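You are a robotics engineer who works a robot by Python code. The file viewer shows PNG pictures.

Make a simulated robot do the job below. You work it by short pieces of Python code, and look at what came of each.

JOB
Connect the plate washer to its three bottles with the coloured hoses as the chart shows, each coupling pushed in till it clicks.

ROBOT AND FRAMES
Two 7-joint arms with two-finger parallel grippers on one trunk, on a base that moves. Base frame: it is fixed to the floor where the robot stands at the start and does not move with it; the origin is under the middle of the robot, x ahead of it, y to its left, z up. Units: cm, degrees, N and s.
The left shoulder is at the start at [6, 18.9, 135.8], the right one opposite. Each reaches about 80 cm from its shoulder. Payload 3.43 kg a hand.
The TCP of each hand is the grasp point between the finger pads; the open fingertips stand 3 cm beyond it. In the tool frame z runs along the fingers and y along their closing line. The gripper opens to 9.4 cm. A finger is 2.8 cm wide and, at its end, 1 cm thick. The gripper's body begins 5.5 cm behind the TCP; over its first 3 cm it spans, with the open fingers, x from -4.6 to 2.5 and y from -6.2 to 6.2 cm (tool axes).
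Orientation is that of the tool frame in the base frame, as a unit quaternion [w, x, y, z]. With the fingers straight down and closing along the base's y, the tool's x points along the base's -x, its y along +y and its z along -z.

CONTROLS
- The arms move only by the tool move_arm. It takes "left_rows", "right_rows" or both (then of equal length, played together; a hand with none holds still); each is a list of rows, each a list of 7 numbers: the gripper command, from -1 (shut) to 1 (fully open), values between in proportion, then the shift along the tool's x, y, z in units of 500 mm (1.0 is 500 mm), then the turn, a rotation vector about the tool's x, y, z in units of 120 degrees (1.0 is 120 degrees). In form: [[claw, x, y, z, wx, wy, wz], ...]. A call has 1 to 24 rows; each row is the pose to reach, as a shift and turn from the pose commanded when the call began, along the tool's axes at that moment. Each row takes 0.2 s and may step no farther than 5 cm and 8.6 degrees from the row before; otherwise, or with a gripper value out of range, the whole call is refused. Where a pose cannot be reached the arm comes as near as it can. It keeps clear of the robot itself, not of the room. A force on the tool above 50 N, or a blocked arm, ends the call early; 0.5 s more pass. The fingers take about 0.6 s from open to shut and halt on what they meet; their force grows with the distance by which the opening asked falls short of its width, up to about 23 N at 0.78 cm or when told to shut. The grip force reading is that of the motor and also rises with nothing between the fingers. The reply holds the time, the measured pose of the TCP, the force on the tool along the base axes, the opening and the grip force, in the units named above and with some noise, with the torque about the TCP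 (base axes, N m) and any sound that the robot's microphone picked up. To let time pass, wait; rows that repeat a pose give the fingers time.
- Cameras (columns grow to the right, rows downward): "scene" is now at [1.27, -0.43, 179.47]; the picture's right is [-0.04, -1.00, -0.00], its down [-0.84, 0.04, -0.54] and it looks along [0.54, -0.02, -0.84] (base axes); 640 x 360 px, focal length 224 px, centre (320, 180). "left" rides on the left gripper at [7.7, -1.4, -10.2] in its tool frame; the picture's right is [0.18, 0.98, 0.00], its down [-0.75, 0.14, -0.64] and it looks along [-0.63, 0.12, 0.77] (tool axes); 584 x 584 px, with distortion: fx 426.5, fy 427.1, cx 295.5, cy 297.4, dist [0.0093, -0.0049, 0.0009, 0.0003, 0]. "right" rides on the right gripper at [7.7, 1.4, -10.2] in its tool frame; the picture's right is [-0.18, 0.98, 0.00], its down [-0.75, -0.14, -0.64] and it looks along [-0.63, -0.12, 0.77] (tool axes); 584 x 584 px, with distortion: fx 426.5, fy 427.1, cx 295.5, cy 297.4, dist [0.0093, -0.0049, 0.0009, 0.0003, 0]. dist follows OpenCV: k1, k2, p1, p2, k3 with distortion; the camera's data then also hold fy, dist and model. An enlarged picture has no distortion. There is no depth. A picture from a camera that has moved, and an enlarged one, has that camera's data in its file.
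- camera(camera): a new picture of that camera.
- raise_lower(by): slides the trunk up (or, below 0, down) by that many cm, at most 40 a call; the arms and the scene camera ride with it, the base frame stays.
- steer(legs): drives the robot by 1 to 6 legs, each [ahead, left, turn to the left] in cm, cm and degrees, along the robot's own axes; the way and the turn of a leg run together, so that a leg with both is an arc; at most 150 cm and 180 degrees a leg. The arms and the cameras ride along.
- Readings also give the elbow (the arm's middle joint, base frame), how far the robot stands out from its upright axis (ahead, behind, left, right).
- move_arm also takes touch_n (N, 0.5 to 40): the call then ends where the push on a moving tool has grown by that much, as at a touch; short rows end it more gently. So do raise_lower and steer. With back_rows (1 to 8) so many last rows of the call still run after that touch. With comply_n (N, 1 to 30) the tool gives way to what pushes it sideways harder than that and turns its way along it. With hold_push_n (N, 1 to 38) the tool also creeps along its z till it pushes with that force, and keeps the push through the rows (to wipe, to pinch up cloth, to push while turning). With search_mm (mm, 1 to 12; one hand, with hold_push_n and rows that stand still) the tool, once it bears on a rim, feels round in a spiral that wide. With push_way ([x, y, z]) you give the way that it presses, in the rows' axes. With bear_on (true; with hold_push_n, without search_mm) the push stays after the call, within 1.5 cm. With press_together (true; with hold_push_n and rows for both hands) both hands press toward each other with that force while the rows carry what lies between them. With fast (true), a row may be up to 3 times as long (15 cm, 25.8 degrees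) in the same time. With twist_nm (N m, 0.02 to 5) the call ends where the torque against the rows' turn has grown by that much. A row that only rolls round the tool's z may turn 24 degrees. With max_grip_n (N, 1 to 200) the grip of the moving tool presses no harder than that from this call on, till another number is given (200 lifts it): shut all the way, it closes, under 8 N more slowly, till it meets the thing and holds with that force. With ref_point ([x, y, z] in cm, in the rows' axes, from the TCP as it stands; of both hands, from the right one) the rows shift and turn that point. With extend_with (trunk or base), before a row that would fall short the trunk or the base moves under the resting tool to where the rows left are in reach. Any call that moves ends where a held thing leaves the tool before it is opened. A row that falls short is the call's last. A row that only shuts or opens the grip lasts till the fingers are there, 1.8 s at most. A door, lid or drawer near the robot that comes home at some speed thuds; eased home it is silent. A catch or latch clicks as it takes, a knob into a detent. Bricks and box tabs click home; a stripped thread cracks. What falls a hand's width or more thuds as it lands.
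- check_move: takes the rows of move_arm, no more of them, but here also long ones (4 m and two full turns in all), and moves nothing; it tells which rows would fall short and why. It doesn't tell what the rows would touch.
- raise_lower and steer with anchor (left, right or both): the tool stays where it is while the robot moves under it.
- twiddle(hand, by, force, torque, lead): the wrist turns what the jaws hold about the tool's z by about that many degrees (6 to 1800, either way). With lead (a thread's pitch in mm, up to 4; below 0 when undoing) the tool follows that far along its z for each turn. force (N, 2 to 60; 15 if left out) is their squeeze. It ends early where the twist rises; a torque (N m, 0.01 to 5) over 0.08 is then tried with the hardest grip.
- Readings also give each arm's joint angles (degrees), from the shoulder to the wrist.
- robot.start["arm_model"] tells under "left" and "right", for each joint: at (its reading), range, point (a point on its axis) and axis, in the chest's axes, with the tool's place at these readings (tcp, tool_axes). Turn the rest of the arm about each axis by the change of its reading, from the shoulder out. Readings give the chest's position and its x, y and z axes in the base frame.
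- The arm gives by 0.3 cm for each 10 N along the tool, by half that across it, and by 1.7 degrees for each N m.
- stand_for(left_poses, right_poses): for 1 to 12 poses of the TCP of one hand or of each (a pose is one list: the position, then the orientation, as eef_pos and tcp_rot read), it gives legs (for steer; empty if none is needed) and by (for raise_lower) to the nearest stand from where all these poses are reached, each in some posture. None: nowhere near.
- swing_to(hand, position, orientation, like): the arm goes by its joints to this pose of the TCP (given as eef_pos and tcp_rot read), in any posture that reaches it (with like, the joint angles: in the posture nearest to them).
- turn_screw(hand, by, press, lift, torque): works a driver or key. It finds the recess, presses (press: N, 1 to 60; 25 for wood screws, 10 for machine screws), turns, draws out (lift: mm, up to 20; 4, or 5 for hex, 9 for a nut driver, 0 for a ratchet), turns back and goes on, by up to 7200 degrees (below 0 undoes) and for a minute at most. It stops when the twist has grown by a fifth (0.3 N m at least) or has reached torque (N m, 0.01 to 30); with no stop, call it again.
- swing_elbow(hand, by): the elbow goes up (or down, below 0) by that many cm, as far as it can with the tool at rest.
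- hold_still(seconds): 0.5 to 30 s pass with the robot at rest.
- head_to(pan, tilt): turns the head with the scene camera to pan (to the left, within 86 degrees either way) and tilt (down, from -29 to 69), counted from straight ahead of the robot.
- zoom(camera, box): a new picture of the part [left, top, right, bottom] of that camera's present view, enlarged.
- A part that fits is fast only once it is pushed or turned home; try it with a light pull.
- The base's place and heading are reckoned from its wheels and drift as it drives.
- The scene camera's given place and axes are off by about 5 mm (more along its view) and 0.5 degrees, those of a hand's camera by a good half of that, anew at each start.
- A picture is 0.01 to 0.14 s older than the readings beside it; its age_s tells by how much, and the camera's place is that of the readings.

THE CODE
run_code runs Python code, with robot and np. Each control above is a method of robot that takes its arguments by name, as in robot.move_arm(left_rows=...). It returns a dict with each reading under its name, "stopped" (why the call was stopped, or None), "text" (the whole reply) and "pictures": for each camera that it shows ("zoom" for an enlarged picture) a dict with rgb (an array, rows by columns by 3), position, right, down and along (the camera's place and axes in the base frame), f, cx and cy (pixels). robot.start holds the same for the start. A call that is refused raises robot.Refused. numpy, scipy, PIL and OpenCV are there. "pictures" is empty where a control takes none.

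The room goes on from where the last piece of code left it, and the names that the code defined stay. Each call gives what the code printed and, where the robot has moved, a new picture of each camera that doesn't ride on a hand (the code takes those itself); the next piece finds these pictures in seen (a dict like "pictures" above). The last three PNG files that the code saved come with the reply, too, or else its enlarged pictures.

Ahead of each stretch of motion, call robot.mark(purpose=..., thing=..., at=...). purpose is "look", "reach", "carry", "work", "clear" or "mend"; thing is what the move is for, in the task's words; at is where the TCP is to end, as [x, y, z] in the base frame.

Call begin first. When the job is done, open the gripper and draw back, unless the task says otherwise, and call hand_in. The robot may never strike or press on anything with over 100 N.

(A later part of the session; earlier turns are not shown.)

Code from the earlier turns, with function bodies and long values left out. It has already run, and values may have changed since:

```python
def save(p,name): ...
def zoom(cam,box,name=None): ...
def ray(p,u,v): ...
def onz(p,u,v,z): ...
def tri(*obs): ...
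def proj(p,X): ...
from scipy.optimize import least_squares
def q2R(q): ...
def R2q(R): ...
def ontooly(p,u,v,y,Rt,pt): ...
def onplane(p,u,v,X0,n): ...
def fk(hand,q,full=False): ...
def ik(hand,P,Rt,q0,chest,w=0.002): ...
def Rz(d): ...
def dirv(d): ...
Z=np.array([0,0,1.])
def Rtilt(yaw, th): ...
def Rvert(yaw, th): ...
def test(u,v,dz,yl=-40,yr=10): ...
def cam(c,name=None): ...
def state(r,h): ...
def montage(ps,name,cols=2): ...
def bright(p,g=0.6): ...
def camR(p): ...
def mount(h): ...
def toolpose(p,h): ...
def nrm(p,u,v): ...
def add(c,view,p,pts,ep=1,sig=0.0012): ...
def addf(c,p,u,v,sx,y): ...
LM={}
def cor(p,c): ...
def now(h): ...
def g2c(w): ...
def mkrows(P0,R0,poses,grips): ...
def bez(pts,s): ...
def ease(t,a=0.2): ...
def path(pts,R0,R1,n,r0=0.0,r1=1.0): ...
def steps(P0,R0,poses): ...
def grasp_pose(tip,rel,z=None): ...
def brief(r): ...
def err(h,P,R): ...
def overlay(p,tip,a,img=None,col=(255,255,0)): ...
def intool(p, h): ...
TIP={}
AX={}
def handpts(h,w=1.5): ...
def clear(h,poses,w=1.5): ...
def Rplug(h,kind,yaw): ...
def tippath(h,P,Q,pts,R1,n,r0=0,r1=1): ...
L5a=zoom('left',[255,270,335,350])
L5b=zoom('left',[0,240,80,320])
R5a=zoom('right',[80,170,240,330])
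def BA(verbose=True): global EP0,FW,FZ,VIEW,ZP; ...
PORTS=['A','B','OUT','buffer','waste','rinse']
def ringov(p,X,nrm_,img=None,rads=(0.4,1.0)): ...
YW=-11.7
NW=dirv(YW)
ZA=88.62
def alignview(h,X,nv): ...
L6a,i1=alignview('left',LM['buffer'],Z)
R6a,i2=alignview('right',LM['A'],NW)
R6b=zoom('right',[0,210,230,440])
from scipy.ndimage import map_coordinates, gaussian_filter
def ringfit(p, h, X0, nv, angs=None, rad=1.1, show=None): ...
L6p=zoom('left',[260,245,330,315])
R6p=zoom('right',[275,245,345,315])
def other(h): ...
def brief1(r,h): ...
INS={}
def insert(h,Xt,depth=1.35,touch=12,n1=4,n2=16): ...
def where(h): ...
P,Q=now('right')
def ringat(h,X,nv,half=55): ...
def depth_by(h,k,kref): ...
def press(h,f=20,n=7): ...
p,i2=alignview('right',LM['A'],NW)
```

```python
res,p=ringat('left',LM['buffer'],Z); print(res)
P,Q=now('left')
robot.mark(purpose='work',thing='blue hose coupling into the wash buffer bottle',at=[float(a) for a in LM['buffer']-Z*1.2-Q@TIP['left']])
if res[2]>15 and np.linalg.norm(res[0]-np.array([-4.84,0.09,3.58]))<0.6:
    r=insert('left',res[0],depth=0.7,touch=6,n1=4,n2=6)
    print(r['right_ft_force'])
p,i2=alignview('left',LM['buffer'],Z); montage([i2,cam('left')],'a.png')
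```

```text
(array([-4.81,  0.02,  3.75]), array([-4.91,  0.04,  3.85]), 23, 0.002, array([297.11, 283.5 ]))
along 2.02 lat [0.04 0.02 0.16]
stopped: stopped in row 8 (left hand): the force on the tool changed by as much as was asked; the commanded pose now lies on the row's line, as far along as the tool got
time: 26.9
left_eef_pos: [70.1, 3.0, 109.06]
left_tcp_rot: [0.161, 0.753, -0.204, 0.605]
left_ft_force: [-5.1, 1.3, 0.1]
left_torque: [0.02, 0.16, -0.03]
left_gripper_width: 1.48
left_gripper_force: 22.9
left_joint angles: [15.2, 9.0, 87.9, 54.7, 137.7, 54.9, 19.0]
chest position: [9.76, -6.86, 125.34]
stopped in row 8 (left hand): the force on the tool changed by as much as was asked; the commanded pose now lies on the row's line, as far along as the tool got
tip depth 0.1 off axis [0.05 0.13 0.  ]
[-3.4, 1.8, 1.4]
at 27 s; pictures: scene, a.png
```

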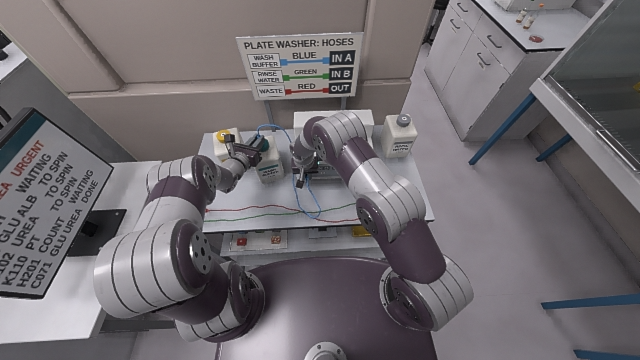

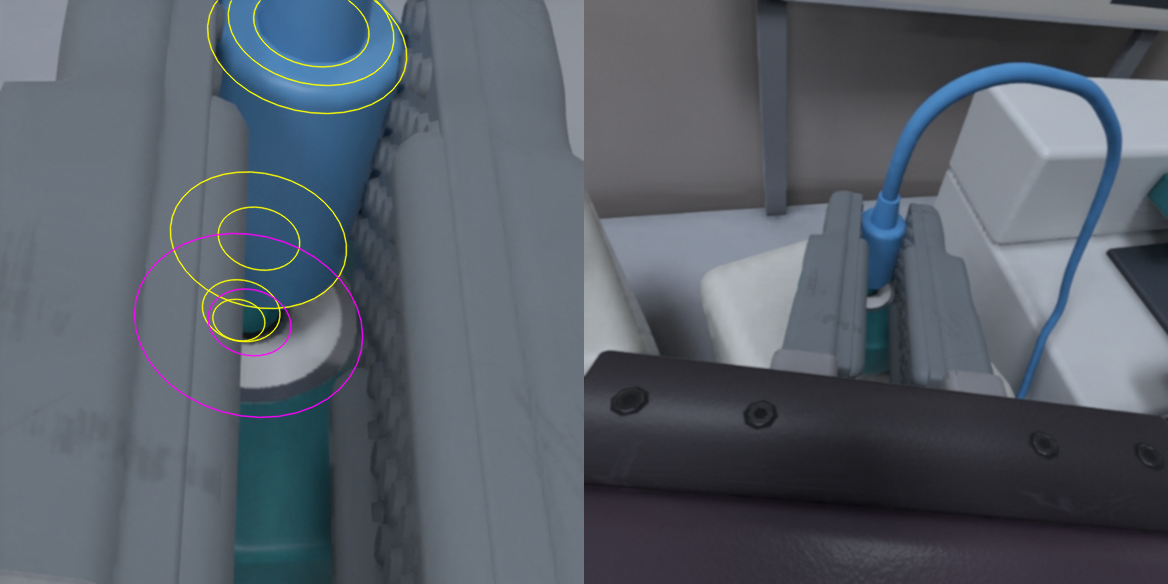

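```python
res,p=ringat('left',LM['buffer'],Z); d=TIP['left']-res[0]; print(res,'depth',d@AX['left'],d-AX['left']*(d@AX['left']))
def press(h,f=20,n=7,shift=np.zeros(3)):
    P,Q=now(h); v=Q.T@np.array(shift)/50
    r=robot.move_arm(**{h+'_rows':[[-1.]+[float(x) for x in v]+[0,0,0]]*n},hold_push_n=f,push_way=[float(x) for x in AX[h]]); brief1(r,h); where(h); return r
def feed(h,shift,dist,n,touch=8):
    P,Q=now(h); v=Q.T@np.array(shift)
    rows=[[-1.]+[float(x) for x in (v+AX[h]*dist*i/(n-1))/50]+[0,0,0] for i in range(n)]
    r=robot.move_arm(**{h+'_rows':rows},touch_n=touch); brief1(r,h); where(h); return r
r=feed('left',[-0.17,0.04,0],0.5,4,touch=10)
res,p=ringat('left',LM['buffer'],Z); d=TIP['left']-res[0]; print(res,'depth',d@AX['left'],d-AX['left']*(d@AX['left']))
p,i2=alignview('left',LM['buffer'],Z); montage([i2,bright(p,.7)],'a.png')
```

```text
(array([-2.57, -0.01,  3.02]), array([-2.72,  0.02,  3.2 ]), 12, 0.001, array([282.8 , 270.25])) depth 0.3224339666281426 [0.02 0.01 0.07]
stopped: None
time: 28.0
left_eef_pos: [70.05, 3.04, 108.98]
left_tcp_rot: [0.161, 0.751, -0.203, 0.608]
left_ft_force: [-1.2, 0.3, 3.9]
left_torque: [-0.04, -0.03, 0.01]
left_gripper_width: 1.48
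left_gripper_force: 23.0
left_joint angles: [15.2, 9.7, 88.2, 54.1, 138.2, 55.7, 18.3]
chest position: [9.78, -6.86, 125.35]
tip depth 0.49 off axis [0.01 0.11 0.  ]
(array([-2.98,  0.1 ,  3.77]), array([-2.53,  0.03,  3.25]), 9, 0.002, array([286.83, 287.85])) depth -0.23366231186508873 [-0.12 -0.1  -0.56]
at 28 s; pictures: scene, a.png
```

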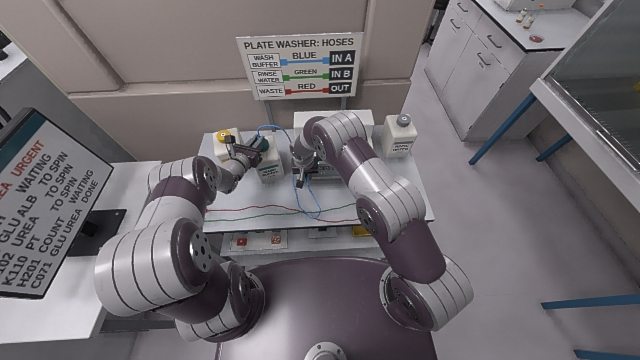

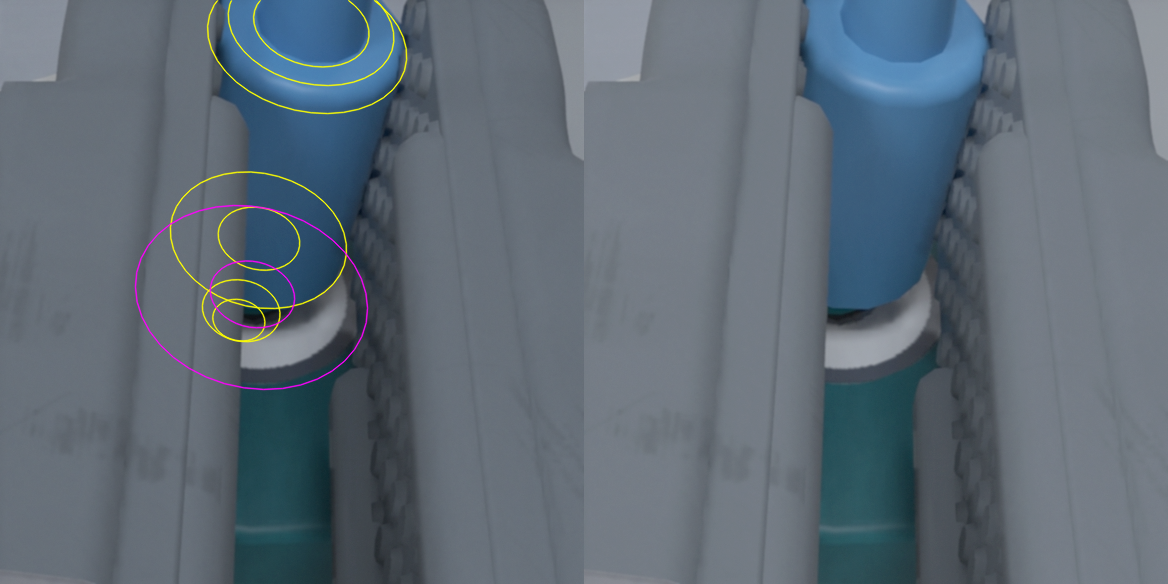

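```python
r=press('left',20,8)
print(r['right_ft_force'],r.get('right_mean force'))
p,i2=alignview('left',LM['buffer'],Z); montage([i2,bright(p,.7)],'a.png')
S=zoom('scene',[190,110,420,240],'b.png')
```

```text
stopped: None
time: 29.8
left_eef_pos: [69.97, 3.02, 108.08]
left_tcp_rot: [0.163, 0.744, -0.203, 0.615]
left_ft_force: [-6.4, 1.3, 21.1]
left_mean force: [-4.73, 0.76, 12.88]
left_torque: [-0.24, -0.19, -0.03]
left_gripper_width: 1.48
left_gripper_force: 23.5
left_joint angles: [15.4, 12.1, 89.6, 50.7, 138.4, 57.1, 17.8]
chest position: [9.52, -6.93, 125.35]
heard: snap
tip depth 1.14 off axis [-0.13  0.2   0.  ]
[1.1, 2.1, -0.2] [-1.19, 1.89, 0.75]
at 30 s; pictures: scene, a.png, b.png
```

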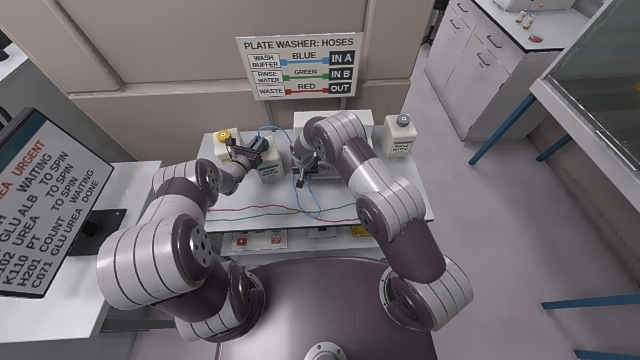

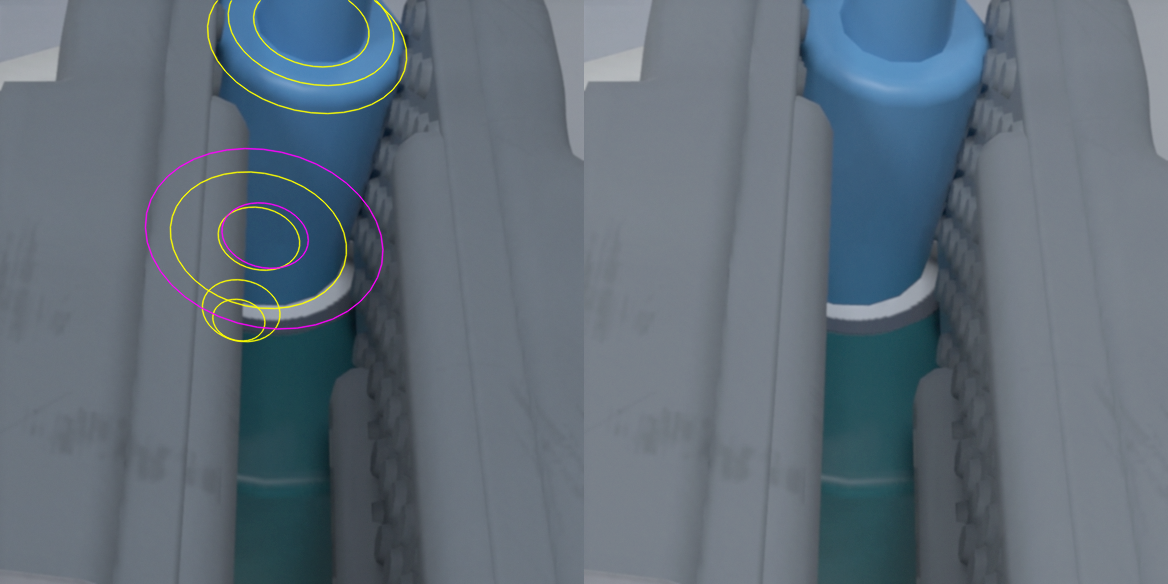

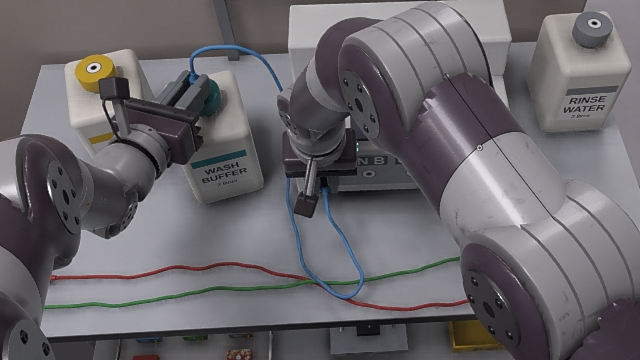

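```python
def pull(hs,d=0.3,touch=12):
    kw={h+'_rows':[[-1.]+[float(x) for x in -AX[h]*d*s/50]+[0,0,0] for s in (0.4,0.75,1,1,1)] for h in hs}
    r=robot.move_arm(**kw,touch_n=touch); print(r['stopped'],[l for l in r['text'].split('\n') if 'heard' in l])
    for h in hs:
        print(h,r[h+'_ft_force'],r.get(h+'_mean force'),'pull N',round(float(np.array(r[h+'_ft_force'])@INS[h][1]),1),r[h+'_gripper_width']); where(h)
    return r
robot.mark(purpose='work',thing='light pull on the blue hose couplings',at=[float(a) for a in now('left')[0]+Z*0.3])
r=pull(['left','right'])
p,i1=alignview('left',LM['buffer'],Z); p2,i2=alignview('right',LM['A'],NW); montage([bright(p,.7),bright(p2,.7)],'a.png')
montage([cam('left'),cam('right')],'b.png')
```

```text
None []
left [-6.5, 1.8, 15.4] [-7.55, 1.56, 14.5] pull N -15.4 1.48
tip depth 1.11 off axis [-0.08  0.14  0.  ]
right [5.1, 0.0, -0.7] [4.16, 0.45, 0.04] pull N 5.0 1.45
tip depth 1.19 off axis [ 0.02  0.1  -0.11]
at 31 s; pictures: scene, a.png, b.png
```

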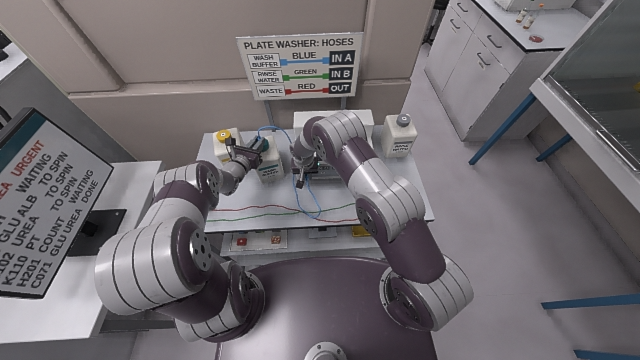

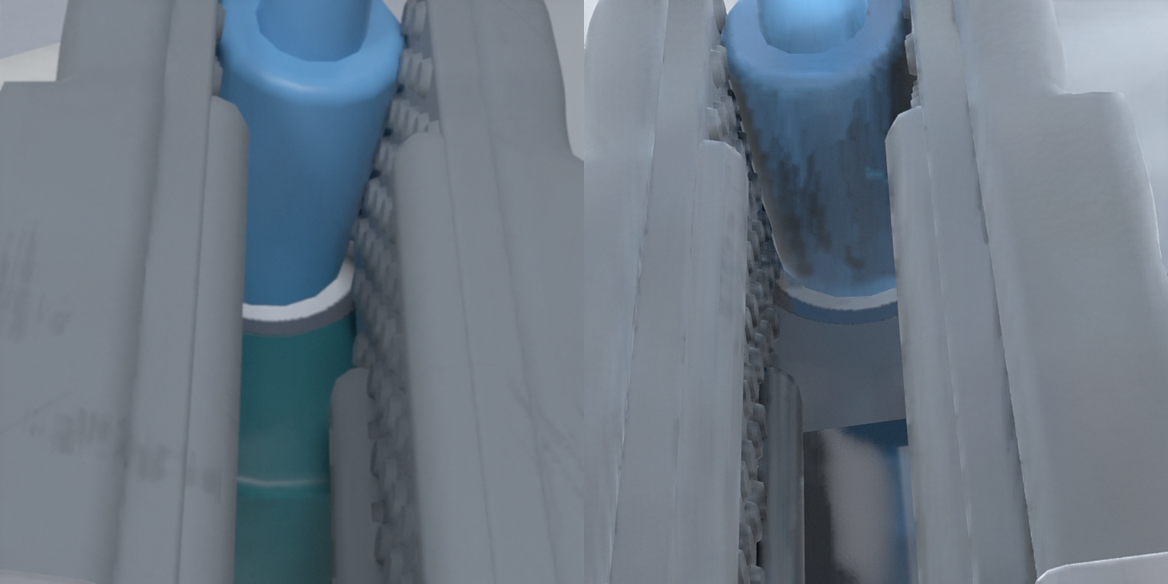

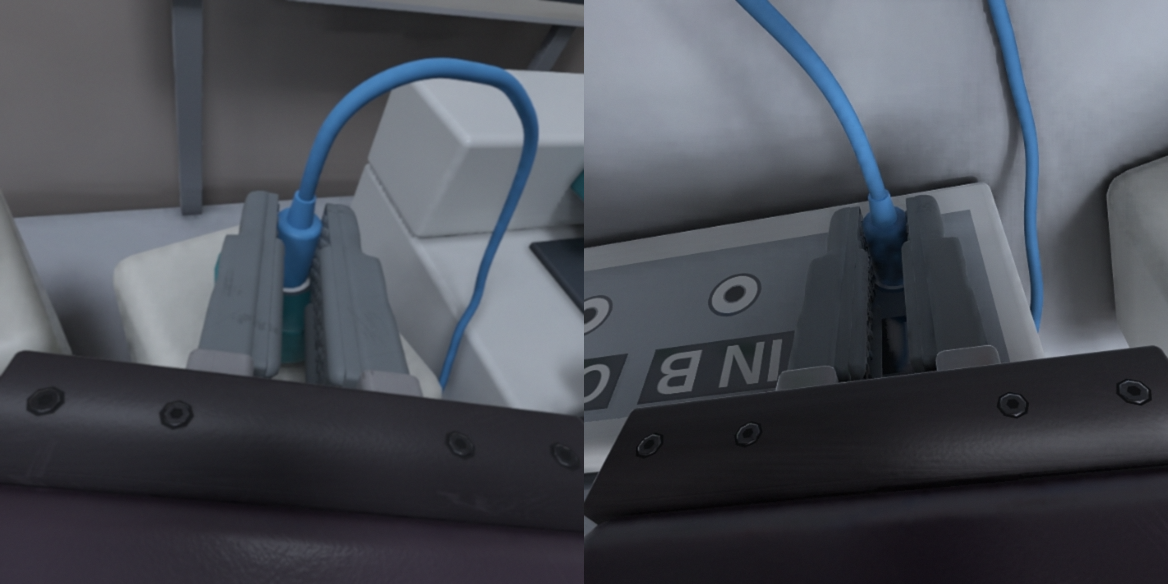

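```python
def pull1(h,push_now,target=4,k=20,shift=np.zeros(3)):
    d=(push_now+target)/k; P,Q=now(h); v=Q.T@np.array(shift)
    rows=[[-1.]+[float(x) for x in (v-AX[h]*d)*s/50]+[0,0,0] for s in (0.3,0.55,0.75,0.9,1,1)]
    r=robot.move_arm(**{h+'_rows':rows}); print(r['stopped'],[l for l in r['text'].split('\n') if 'heard' in l])
    print(h,r[h+'_ft_force'],r.get(h+'_mean force'),r[h+'_torque'],'pull N',round(float(np.array(r[h+'_ft_force'])@INS[h][1]),1),r[h+'_gripper_width'],'other',r[other(h)+'_ft_force']); where(h); return r
r=pull1('left',14.5,4,21,[-0.1,0.02,0])
p,i1=alignview('left',LM['buffer'],Z); montage([bright(p,.7),cam('left')],'a.png')
```

```text
None []
left [-0.2, -0.4, -5.0] None [0.0, 0.05, -0.05] pull N 5.0 1.48 other [-0.9, -0.6, 4.4]
tip depth 1.12 off axis [-0.07  0.27  0.  ]
at 32 s; pictures: scene, a.png
```

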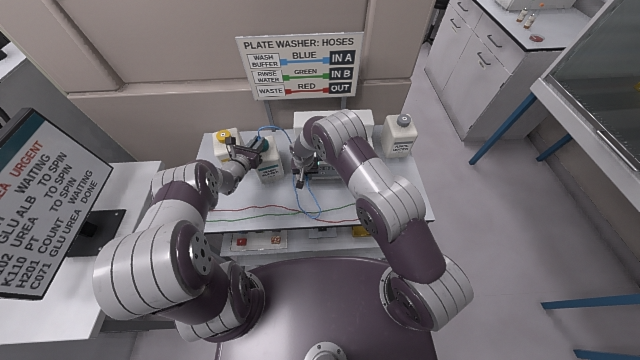

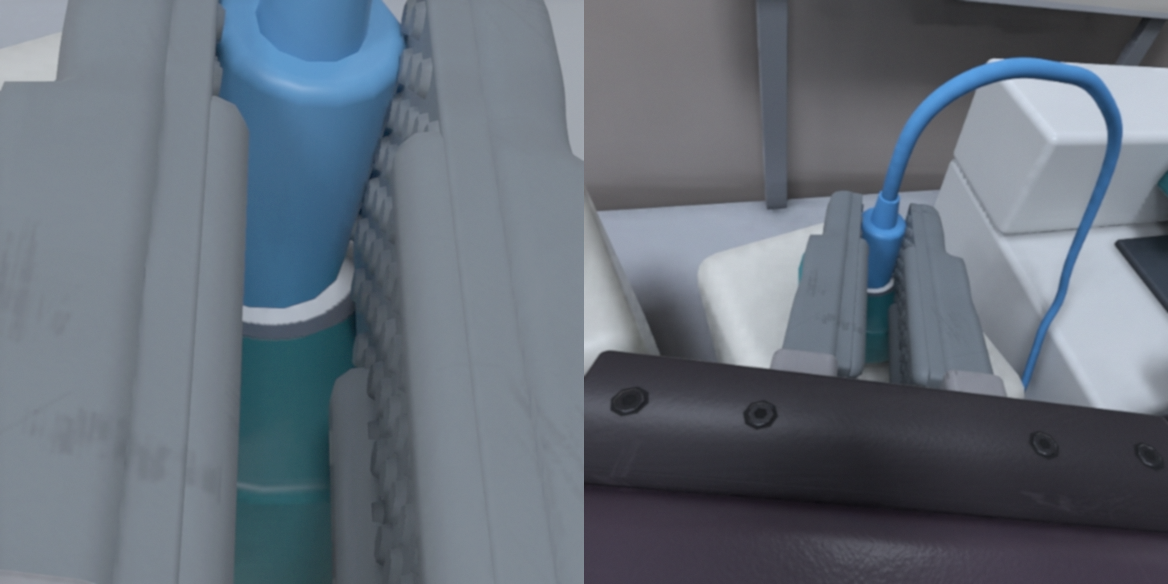

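```python
ZTCP=91.2
def grasp_pose2(tip,rel):
    G,R,y=grasp_pose(tip,rel,ZA); G[2]=ZTCP; return G,R,y
GL,RL,yl=grasp_pose2(LM['gLt'],LM['gLr']); GR,RR_,yr=grasp_pose2(LM['gRt'],LM['gRr']); print(GL,yl,GR,yr)
PL,QL=now('left'); PR,QR=now('right')
bl=PL-QL[:,2]*5; br=PR-QR[:,2]*5
cl=[(PL,QL)]+path([PL,bl],QL,QL,3); cr=[(PR,QR)]+path([PR,br],QR,QR,3)
n=19
pl=path([bl,np.array([52,24,114.]),GL+Z*6],QL,RL,n); pr_=path([br,np.array([48,-34,107.]),GR+Z*6-dirv(yr)*1.6],QR,RR_,n)
print(steps(bl,QL,pl),steps(br,QR,pr_),clear('left',pl,4),clear('right',pr_,4))
print(robot.check_move(left_rows=mkrows(PL,QL,cl+pl,[g2c(3.6)]*23),right_rows=mkrows(PR,QR,cr+pr_,[g2c(3.6)]*23))['text'])
```

```text
[54.3  30.83 91.2 ] 82.90407067801162 [ 44.06 -45.3   91.2 ] -114.93058916565727
(np.float64(2.62), np.float64(7.06)) (np.float64(2.94), np.float64(6.79)) {'fing': (1.8, 'buffer cap', 0), 'body': (6.6, 'buffer', 0), 'cam': (14.5, 'buffer', 18)} {'fing': (1.6, 'washer', 0), 'body': (5.7, 'buffer', 0), 'cam': (7.0, 'washer', 18)}
left hand would fall short: row 3, 4, 5, 6 (row 3: joint 3, 6 at its end (1 is at the shoulder); short by 1.9 cm and 0.0 degrees; another posture of the arm reaches the last pose; with extend_with the robot looks for a place from which the rows are in reach)
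at 32 s; pictures: scene
```

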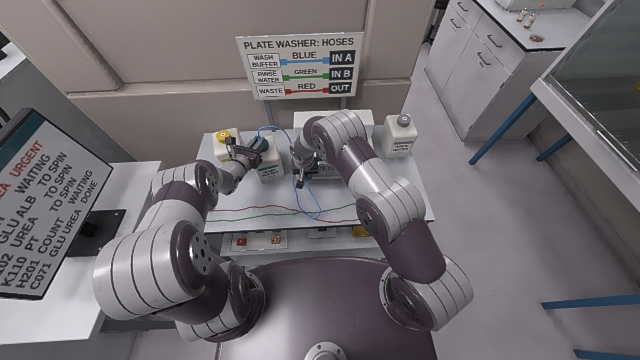

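```python
QL1=Rvert(-30,30); bl=PL-QL[:,2]*4.5+Z*1
cl=[(PL,QL)]+path([PL,bl],QL,QL1,3)
n=18
pl=path([bl,np.array([55,24,114.]),GL+Z*6],QL1,RL,n); pr_=path([br,np.array([48,-34,107.]),GR+Z*6-dirv(yr)*1.6],QR,RR_,n)
print(steps(PL,QL,cl+pl),steps(br,QR,pr_),clear('left',pl,4),clear('right',pr_,4))
c=robot.check_move(left_rows=mkrows(PL,QL,cl+pl,[g2c(3.6)]*22),right_rows=mkrows(PR,QR,cr+pr_,[g2c(3.6)]*22))['text']; print(c)
if c.startswith('every'):
    robot.mark(purpose='clear',thing='blue hose couplings',at=[float(a) for a in bl])
    r=robot.move_arm(left_rows=mkrows(PL,QL,cl,[g2c(3.6)]*4),right_rows=mkrows(PR,QR,cr,[g2c(3.6)]*4)); brief(r)
    La=cam('left'); Ra=cam('right'); montage([La,Ra],'a.png')
    if r['stopped'] is None and max(np.linalg.norm(r['left_ft_force']),np.linalg.norm(r['right_ft_force']))<3:
        PL,QL=toolpose(La,'left'); PR,QR=toolpose(Ra,'right')
        robot.mark(purpose='reach',thing='the two couplings of the green hose',at=[float(a) for a in GL])
        r=robot.move_arm(left_rows=mkrows(PL,QL,pl,[g2c(3.6)]*n),right_rows=mkrows(PR,QR,pr_,[g2c(3.6)]*n)); brief(r)
        L7=cam('left'); R7=cam('right'); montage([L7,R7],'b.png'); S7=zoom('scene',[190,110,420,240],'c.png')
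```

```text
(np.float64(2.64), np.float64(7.29)) (np.float64(3.07), np.float64(7.17)) {'fing': (2.1, 'buffer cap', 0), 'body': (8.5, 'buffer', 0), 'cam': (14.4, 'buffer', 14)} {'fing': (1.6, 'washer', 0), 'body': (5.7, 'buffer', 0), 'cam': (7.0, 'washer', 17)}
every row is in reach
stopped: None
time: 34.6
left_eef_pos: [66.26, 5.14, 110.45]
left_tcp_rot: [0.13, 0.834, -0.224, 0.488]
left_ft_force: [0.6, 0.3, -0.2]
left_torque: [0.01, 0.02, -0.01]
left_gripper_width: 3.55
left_gripper_force: 0.1
left_joint angles: [17.5, -4.4, 79.0, 75.1, 124.9, 38.9, 28.0]
left_elbow: [34.04, 11.98, 142.05]
right_eef_pos: [59.86, -12.5, 100.76]
right_tcp_rot: [0.096, 0.099, 0.99, -0.011]
right_ft_force: [0.0, 0.2, 0.4]
right_torque: [0.01, -0.01, 0.0]
right_gripper_width: 3.56
right_gripper_force: 0.1
right_joint angles: [-29.6, 45.7, 18.6, 78.1, -11.9, 28.6, 40.3]
right_elbow: [37.68, -17.91, 140.08]
left joints allow a turn about the tool's z of: [210.0, -160.0]
right joints allow a turn about the tool's z of: [130.0, -210.0]
chest position: [9.95, -6.98, 125.45]
stopped: None
time: 39.2
left_eef_pos: [54.13, 30.67, 97.33]
left_tcp_rot: [0.077, -0.657, 0.747, 0.07]
left_ft_force: [0.2, -0.9, 0.2]
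left_torque: [0.02, 0.03, 0.01]
left_gripper_width: 3.55
left_gripper_force: 0.1
left_joint angles: [35.9, 26.2, 48.8, 79.7, -28.7, 21.5, 84.1]
left_elbow: [39.98, 19.99, 140.47]
right_eef_pos: [44.83, -43.84, 96.85]
right_tcp_rot: [0.053, 0.837, 0.538, -0.087]
right_ft_force: [-0.3, 0.0, -0.7]
right_torque: [-0.02, 0.01, 0.01]
right_gripper_width: 3.56
right_gripper_force: 0.1
right_joint angles: [10.3, 30.0, 40.9, 88.0, -28.8, 24.7, 120.1]
right_elbow: [34.33, -35.22, 140.96]
left joints allow a turn about the tool's z of: [270.0, -100.0]
right joints allow a turn about the tool's z of: [60.0, -300.0]
chest position: [9.98, -7.03, 125.45]
at 39 s; pictures: scene, a.png, b.png, c.png
```

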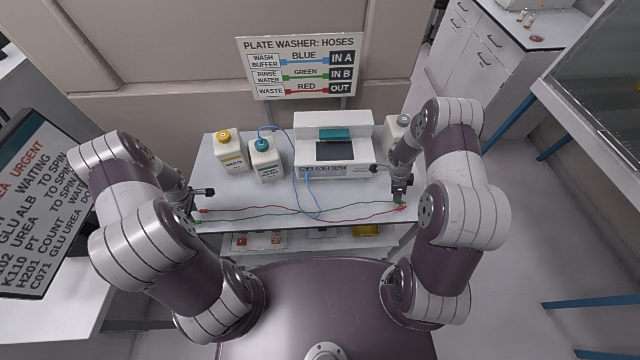

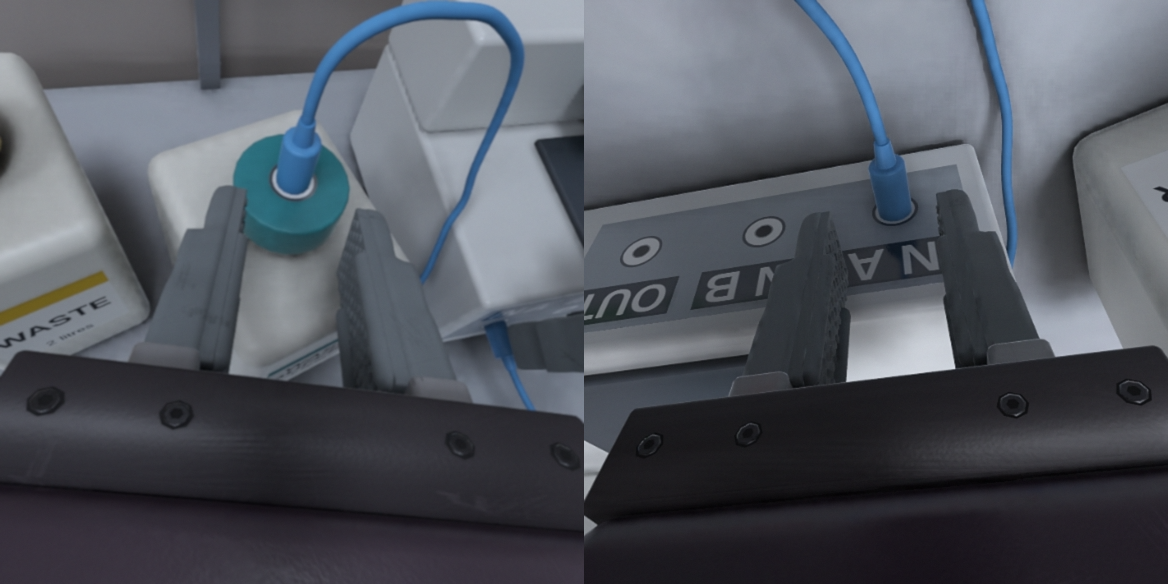

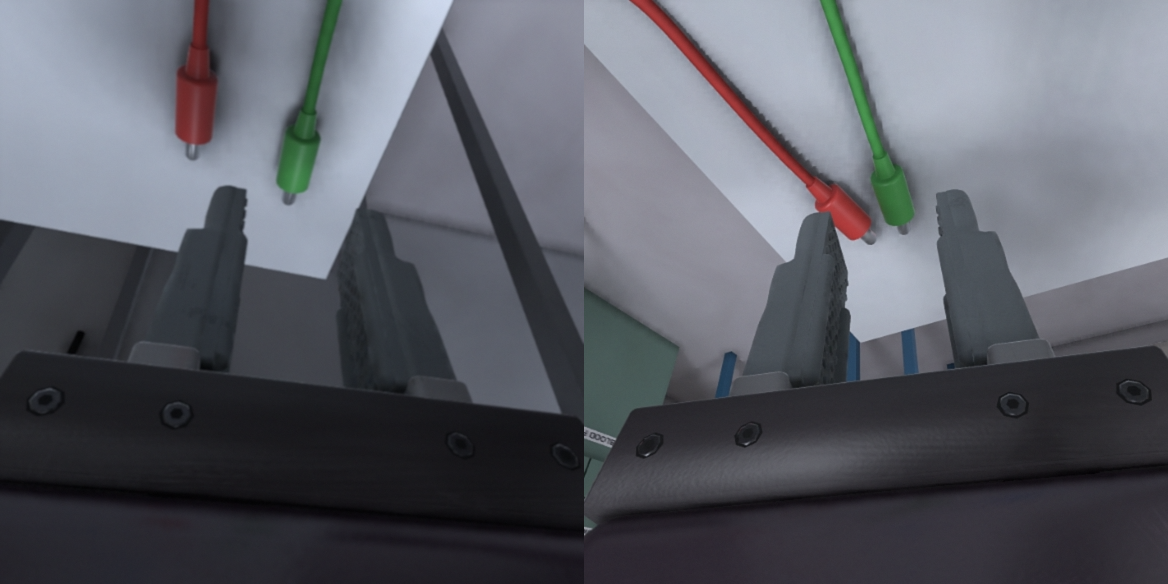

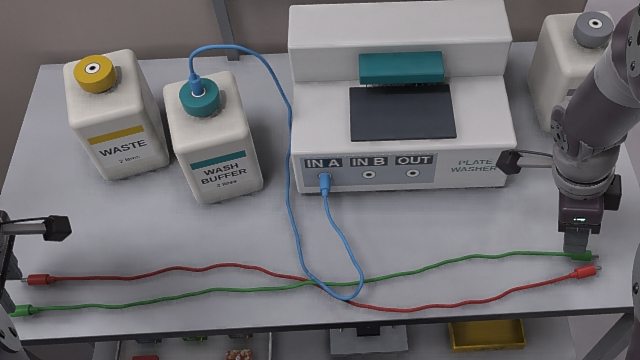

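```python
L7a=zoom('left',[230,85,370,225]); R7a=zoom('right',[205,130,345,270])
montage([overlay(cor(L7a,'left'),LM['gLt'],LM['gLt']-LM['gLr']),overlay(cor(R7a,'right'),LM['gRt'],LM['gRt']-LM['gRr'])],'a.png')
montage([L7a,R7a],'b.png')
for k in ('gLt','gLr','gRt','gRr','rRt','rRr'): print(k,LM[k])
print(err('left',*pl[-1]),err('right',*pr_[-1]))
def fkw(r,h):
    P,R=fk(h,np.array(r[h+'_joint angles'])); C=np.array(r['chest axes']).T; return C@P+np.array(r['chest position'])
print(fkw(r,'left'),now('left')[0],fkw(r,'right'),now('right')[0])
```

```text
gLt [54.74 34.33 88.75]
gLr [54.15 29.64 88.72]
gRt [ 42.57 -48.5   88.82]
gRr [ 44.58 -44.17  88.76]
rRt [ 41.22 -48.52  88.78]
rRr [ 41.12 -43.75  88.76]
(array([-0.05, -0.22,  0.16]), array([-0.02,  0.2 , -0.16])) (array([ 0.28,  0.01, -0.25]), array([0.42, 0.14, 0.21]))
[54.17 30.69 97.38] [54.25 30.61 97.36] [ 44.97 -43.76  97.07] [ 45.01 -43.84  96.95]
at 39 s; pictures: a.png, b.png
```

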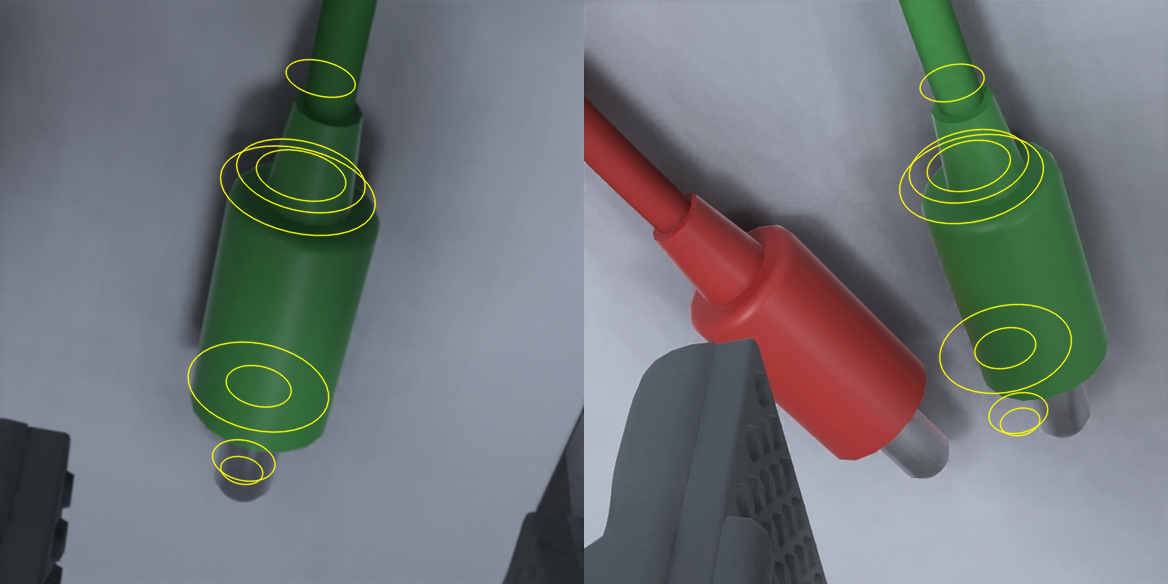

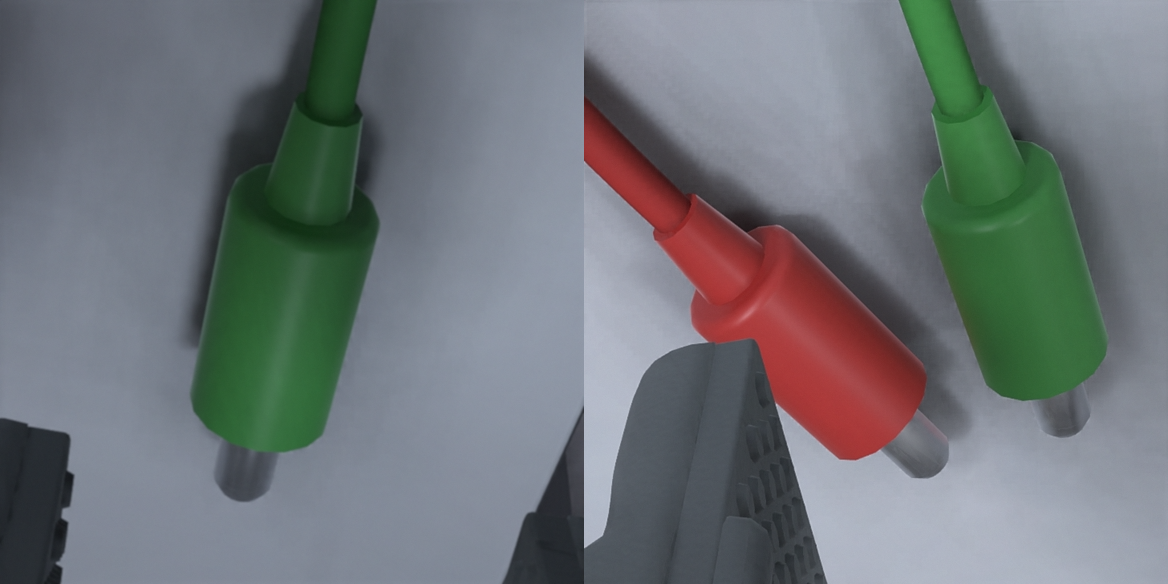

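```python
ZA=88.68; ZTCP=91.27
cL=cor(L7a,'left'); cR=cor(R7a,'right')
gLt,gLr=onz(cL,243,487,ZA),onz(cL,329,108,ZA); gRt,gRr=onz(cR,482,425,ZA),onz(cR,378,104,ZA); rRt,rRr=onz(cR,346,465,ZA),onz(cR,93,216,ZA)
print(gLt,gLr,np.linalg.norm(gLt-gLr),gRt,gRr,np.linalg.norm(gRt-gRr),rRt,rRr)
GL,RL,yl=grasp_pose2(gLt,gLr); GR,RR_,yr=grasp_pose2(gRt,gRr); print(GL,yl,GR,yr)
b=-dirv(yr); l=dirv(yr-90); ar=(rRt-rRr)/np.linalg.norm(rRt-rRr); nr=np.cross(Z,ar)
for s_ in (1.2,3.7):
    X=rRt-ar*s_+nr*0.8; print('red side s,l',(X-gRt)@b,(X-gRt)@l)
PL,QL=now('left'); PR,QR=now('right')
pl=path([PL,GL+Z*2.5,GL],QL,RL,9)
pr_=path([PR,GR+b*1.4+Z*2.5,GR+b*1.3+Z*0.25],QR,RR_,6)+[(GR+b*0.85+Z*0.1,RR_),(GR+b*0.35+Z*0.03,RR_),(GR,RR_)]
r=robot.move_arm(left_rows=mkrows(PL,QL,pl,[g2c(3.0)]*9),right_rows=mkrows(PR,QR,pr_,[g2c(2.15)]*9)); brief(r)
print(err('left',*pl[-1]),err('right',*pr_[-1]))
L8a=zoom('left',[200,150,400,350]); R8a=zoom('right',[180,150,380,350])
montage([overlay(cor(L8a,'left'),gLt,gLt-gLr),overlay(cor(R8a,'right'),gRt,gRt-gRr)],'a.png')
```

```text
[54.71 34.64 88.68] [54.04 29.88 88.68] 4.798239942082726 [ 42.94 -49.02  88.68] [ 44.51 -44.47  88.68] 4.816350102076825 [ 41.15 -48.56  88.68] [ 41.12 -43.75  88.68]
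[54.22 31.14 91.27] 81.94285079280559 [ 44.09 -45.69  91.27] -108.97952488136997
red side s,l 1.2548618316993454 1.4834454474223777
red side s,l 3.6143063169207315 2.3098967292039534
stopped: None
time: 42.1
left_eef_pos: [54.07, 31.29, 91.31]
left_tcp_rot: [0.079, -0.65, 0.752, 0.07]
left_ft_force: [0.3, -0.1, 0.2]
left_torque: [0.01, 0.04, 0.02]
left_gripper_width: 2.95
left_gripper_force: 0.0
left_joint angles: [36.8, 35.1, 53.3, 70.5, -35.6, 17.4, 89.7]
left_elbow: [41.65, 21.33, 135.48]
right_eef_pos: [43.77, -45.54, 91.39]
right_tcp_rot: [0.06, 0.81, 0.577, -0.086]
right_ft_force: [0.0, 0.1, -0.1]
right_torque: [0.03, -0.02, 0.0]
right_gripper_width: 2.18
right_gripper_force: 0.0
right_joint angles: [13.2, 36.6, 46.8, 80.9, -40.0, 18.9, 123.3]
right_elbow: [35.34, -37.52, 136.69]
left joints allow a turn about the tool's z of: [300.0, -100.0]
right joints allow a turn about the tool's z of: [60.0, -320.0]
chest position: [9.98, -7.03, 125.45]
(array([ 0.06,  0.22, -0.09]), array([ 0.1 ,  0.02, -0.09])) (array([-0.15,  0.19,  0.05]), array([-0.08,  0.14, -0.16]))
at 42 s; pictures: scene, a.png
```

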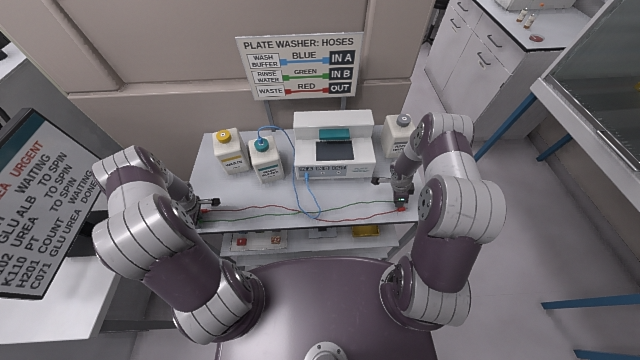

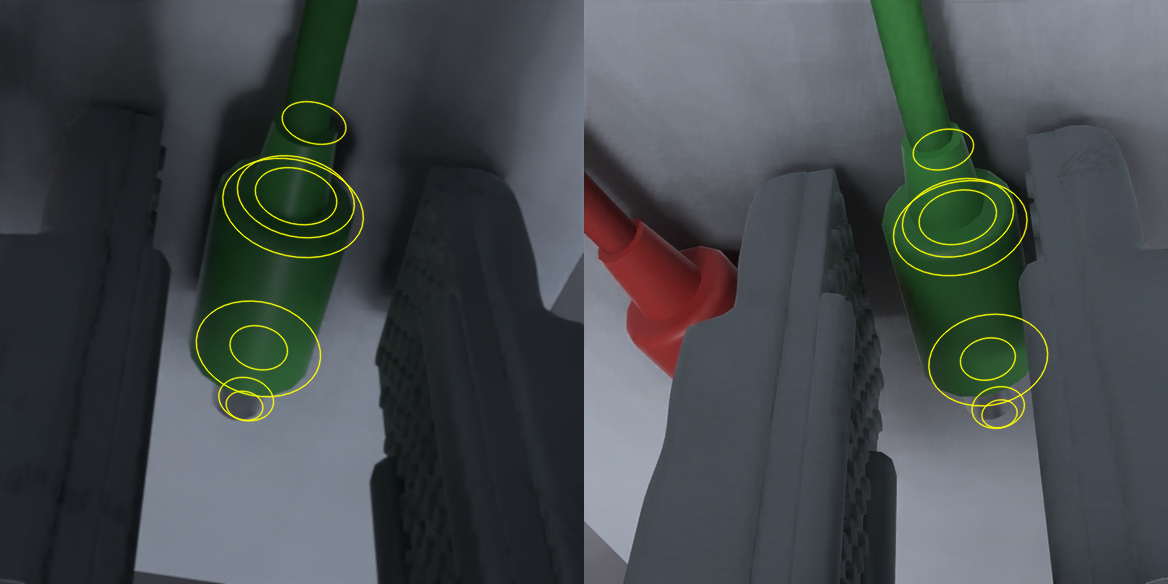

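```python
PL,QL=now('left'); PR,QR=now('right')
r=robot.move_arm(left_rows=mkrows(PL,QL,[(PL-dirv(yl)*0.15,QL)]*2,[g2c(3.0),-1]),right_rows=mkrows(PR,QR,[(PR-dirv(yr)*0.1-Z*0.05,QR)]*2,[g2c(2.15),-1])); brief(r)
L9a=zoom('left',[235,175,365,305]); R9a=zoom('right',[240,175,370,305])
for h in TIP:
    P,Q=now(h); a=Q.T@np.cross(Q[:,1],Z); a[1]=0; a/=np.linalg.norm(a); print(h,P,a); AX[h]=a
montage([overlay(intool(L9a,'left'),TIP['left'],AX['left'],bright(L9a,.6)),overlay(intool(R9a,'right'),TIP['right'],AX['right'],bright(R9a,.6))],'a.png')
c=cor(S7,'scene')
def uv(X): return np.array([X@dirv(-10.6),X@dirv(79.4),X[2]])
for k,p in {'loop end':(345,299),'loop right':(363,280),'left leg':(306,272),'edge':(345,321),'cross':(316,283)}.items(): X=onz(c,*p,88.3); print(k,X,uv(X))
for k in PORTS: print(k,uv(LM[k]))
print(uv(gLr),uv(gRr))
```

```text
stopped: None
time: 43.1
left_eef_pos: [54.08, 31.07, 91.18]
left_tcp_rot: [0.078, -0.65, 0.752, 0.071]
left_ft_force: [0.1, -0.3, 0.6]
left_torque: [-0.01, -0.02, -0.01]
left_gripper_width: 1.47
left_gripper_force: 22.8
left_joint angles: [36.7, 35.1, 53.5, 70.4, -35.7, 17.4, 89.8]
left_elbow: [41.65, 21.65, 135.49]
right_eef_pos: [43.99, -45.59, 91.47]
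right_tcp_rot: [0.06, 0.81, 0.577, -0.088]
right_ft_force: [-0.9, 0.1, 0.4]
right_torque: [0.0, -0.02, 0.01]
right_gripper_width: 1.48
right_gripper_force: 23.8
right_joint angles: [13.0, 36.6, 46.8, 80.8, -39.9, 19.0, 123.4]
right_elbow: [35.16, -37.1, 136.6]
left joints allow a turn about the tool's z of: [300.0, -100.0]
right joints allow a turn about the tool's z of: [60.0, -320.0]
chest position: [9.98, -7.03, 125.45]
left [54.27 31.32 91.15] [-0.98  0.    0.21]
right [ 44.03 -45.45  91.28] [-0.98  0.    0.21]
loop end [ 45.49 -12.07  88.3 ] [46.94 -3.5  88.3 ]
loop right [ 47.71 -15.2   88.3 ] [49.69 -6.16 88.3 ]
left leg [50.89 -7.55 88.3 ] [51.41  1.94 88.3 ]
edge [ 42.34 -11.36  88.3 ] [43.71 -3.38 88.3 ]
cross [48.86 -8.61 88.3 ] [49.61  0.53 88.3 ]
A [64.42 -1.35 93.48]
B [64.29 -7.86 93.47]
OUT [ 64.15 -14.37  93.48]
buffer [ 70.96  15.03 105.79]
waste [ 76.33  30.42 105.78]
rinse [ 80.71 -42.09 105.79]
[47.62 39.31 88.68] [ 51.93 -35.52  88.68]
at 43 s; pictures: scene, a.png
```

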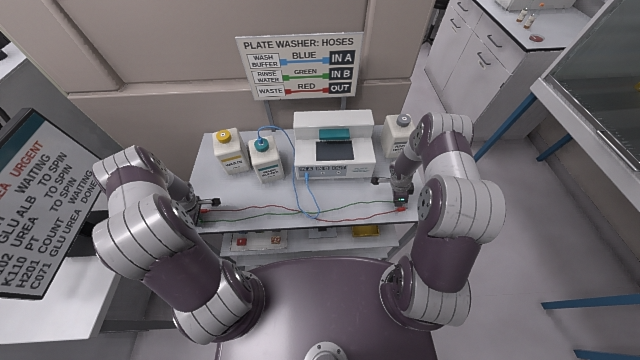

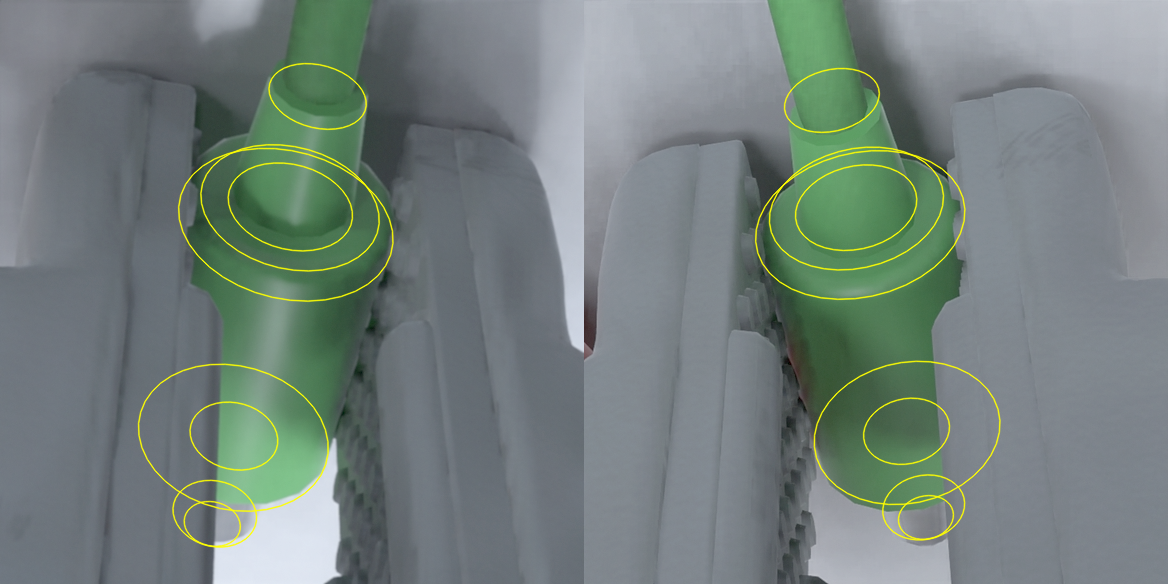

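```python
TIP['left']=np.array([-2.80,0,3.17]); TIP['right']=np.array([-2.85,0,3.22])
U=dirv(-10.6); V=dirv(79.4)
def W(u,v,z): return U*u+V*v+Z*z
PL,QL=now('left'); PR,QR=now('right'); tl=PL+QL@TIP['left']; tr=PR+QR@TIP['right']; print(uv(tl),uv(tr))
n=9
pl=tippath('left',PL,QL,[tl+Z*5,W(40,uv(tl)[1]-0.5,95),W(40.5,uv(tl)[1]-1.0,106)],Rtilt(77,12),n,0.2,1)
pr_=tippath('right',PR,QR,[tr+Z*5,W(40,uv(tr)[1],95),W(41.5,uv(tr)[1],106)],Rtilt(-102,8),n,0.2,1)
def sep(pl,pr_): return np.round([np.linalg.norm((a[0]+a[1]@(TIP['left']-4.8*AX['left']))-(b[0]+b[1]@(TIP['right']-4.8*AX['right']))) for a,b in zip(pl,pr_)],1)
print(steps(PL,QL,pl),steps(PR,QR,pr_),sep([(PL,QL)]+pl,[(PR,QR)]+pr_))
c=robot.check_move(left_rows=mkrows(PL,QL,pl,[-1]*n),right_rows=mkrows(PR,QR,pr_,[-1]*n))['text']; print(c)
if c.startswith('every'):
    robot.mark(purpose='carry',thing='green hose to IN B and the rinse water bottle',at=[float(a) for a in LM['B']-Rplug('left','h',YW)@TIP['left']])
    r=robot.move_arm(left_rows=mkrows(PL,QL,pl,[-1]*n),right_rows=mkrows(PR,QR,pr_,[-1]*n)); brief(r)
    S=zoom('scene',[170,120,440,272],'b.png'); montage([cam('left'),cam('right')],'a.png')
```

```text
[47.44 44.17 88.63] [ 51.12 -40.01  88.73]
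(np.float64(3.24), np.float64(0.83)) (np.float64(3.36), np.float64(1.44)) [74.8 74.7 74.7 74.6 74.4 74.2 74.  73.8 73.7 73.6]
every row is in reach
stopped: None
time: 45.4
left_eef_pos: [47.0, 31.33, 108.54]
left_tcp_rot: [0.082, -0.62, 0.777, 0.066]
left_ft_force: [0.2, -0.5, -0.3]
left_torque: [0.01, 0.01, 0.0]
left_gripper_width: 1.47
left_gripper_force: 23.1
left_joint angles: [42.9, 3.1, 43.6, 102.6, -21.6, 23.6, 64.5]
left_elbow: [31.62, 17.97, 150.04]
right_eef_pos: [33.99, -43.73, 108.75]
right_tcp_rot: [0.045, 0.776, 0.627, -0.055]
right_ft_force: [-0.7, 0.0, -1.0]
right_torque: [0.03, -0.01, 0.01]
right_gripper_width: 1.48
right_gripper_force: 23.0
right_joint angles: [21.3, 5.2, 28.7, 124.1, -22.5, 20.7, 90.9]
right_elbow: [23.11, -33.19, 153.11]
left joints allow a turn about the tool's z of: [240.0, -110.0]
right joints allow a turn about the tool's z of: [90.0, -260.0]
chest position: [9.73, -7.05, 125.95]
at 46 s; pictures: scene, b.png, a.png
```

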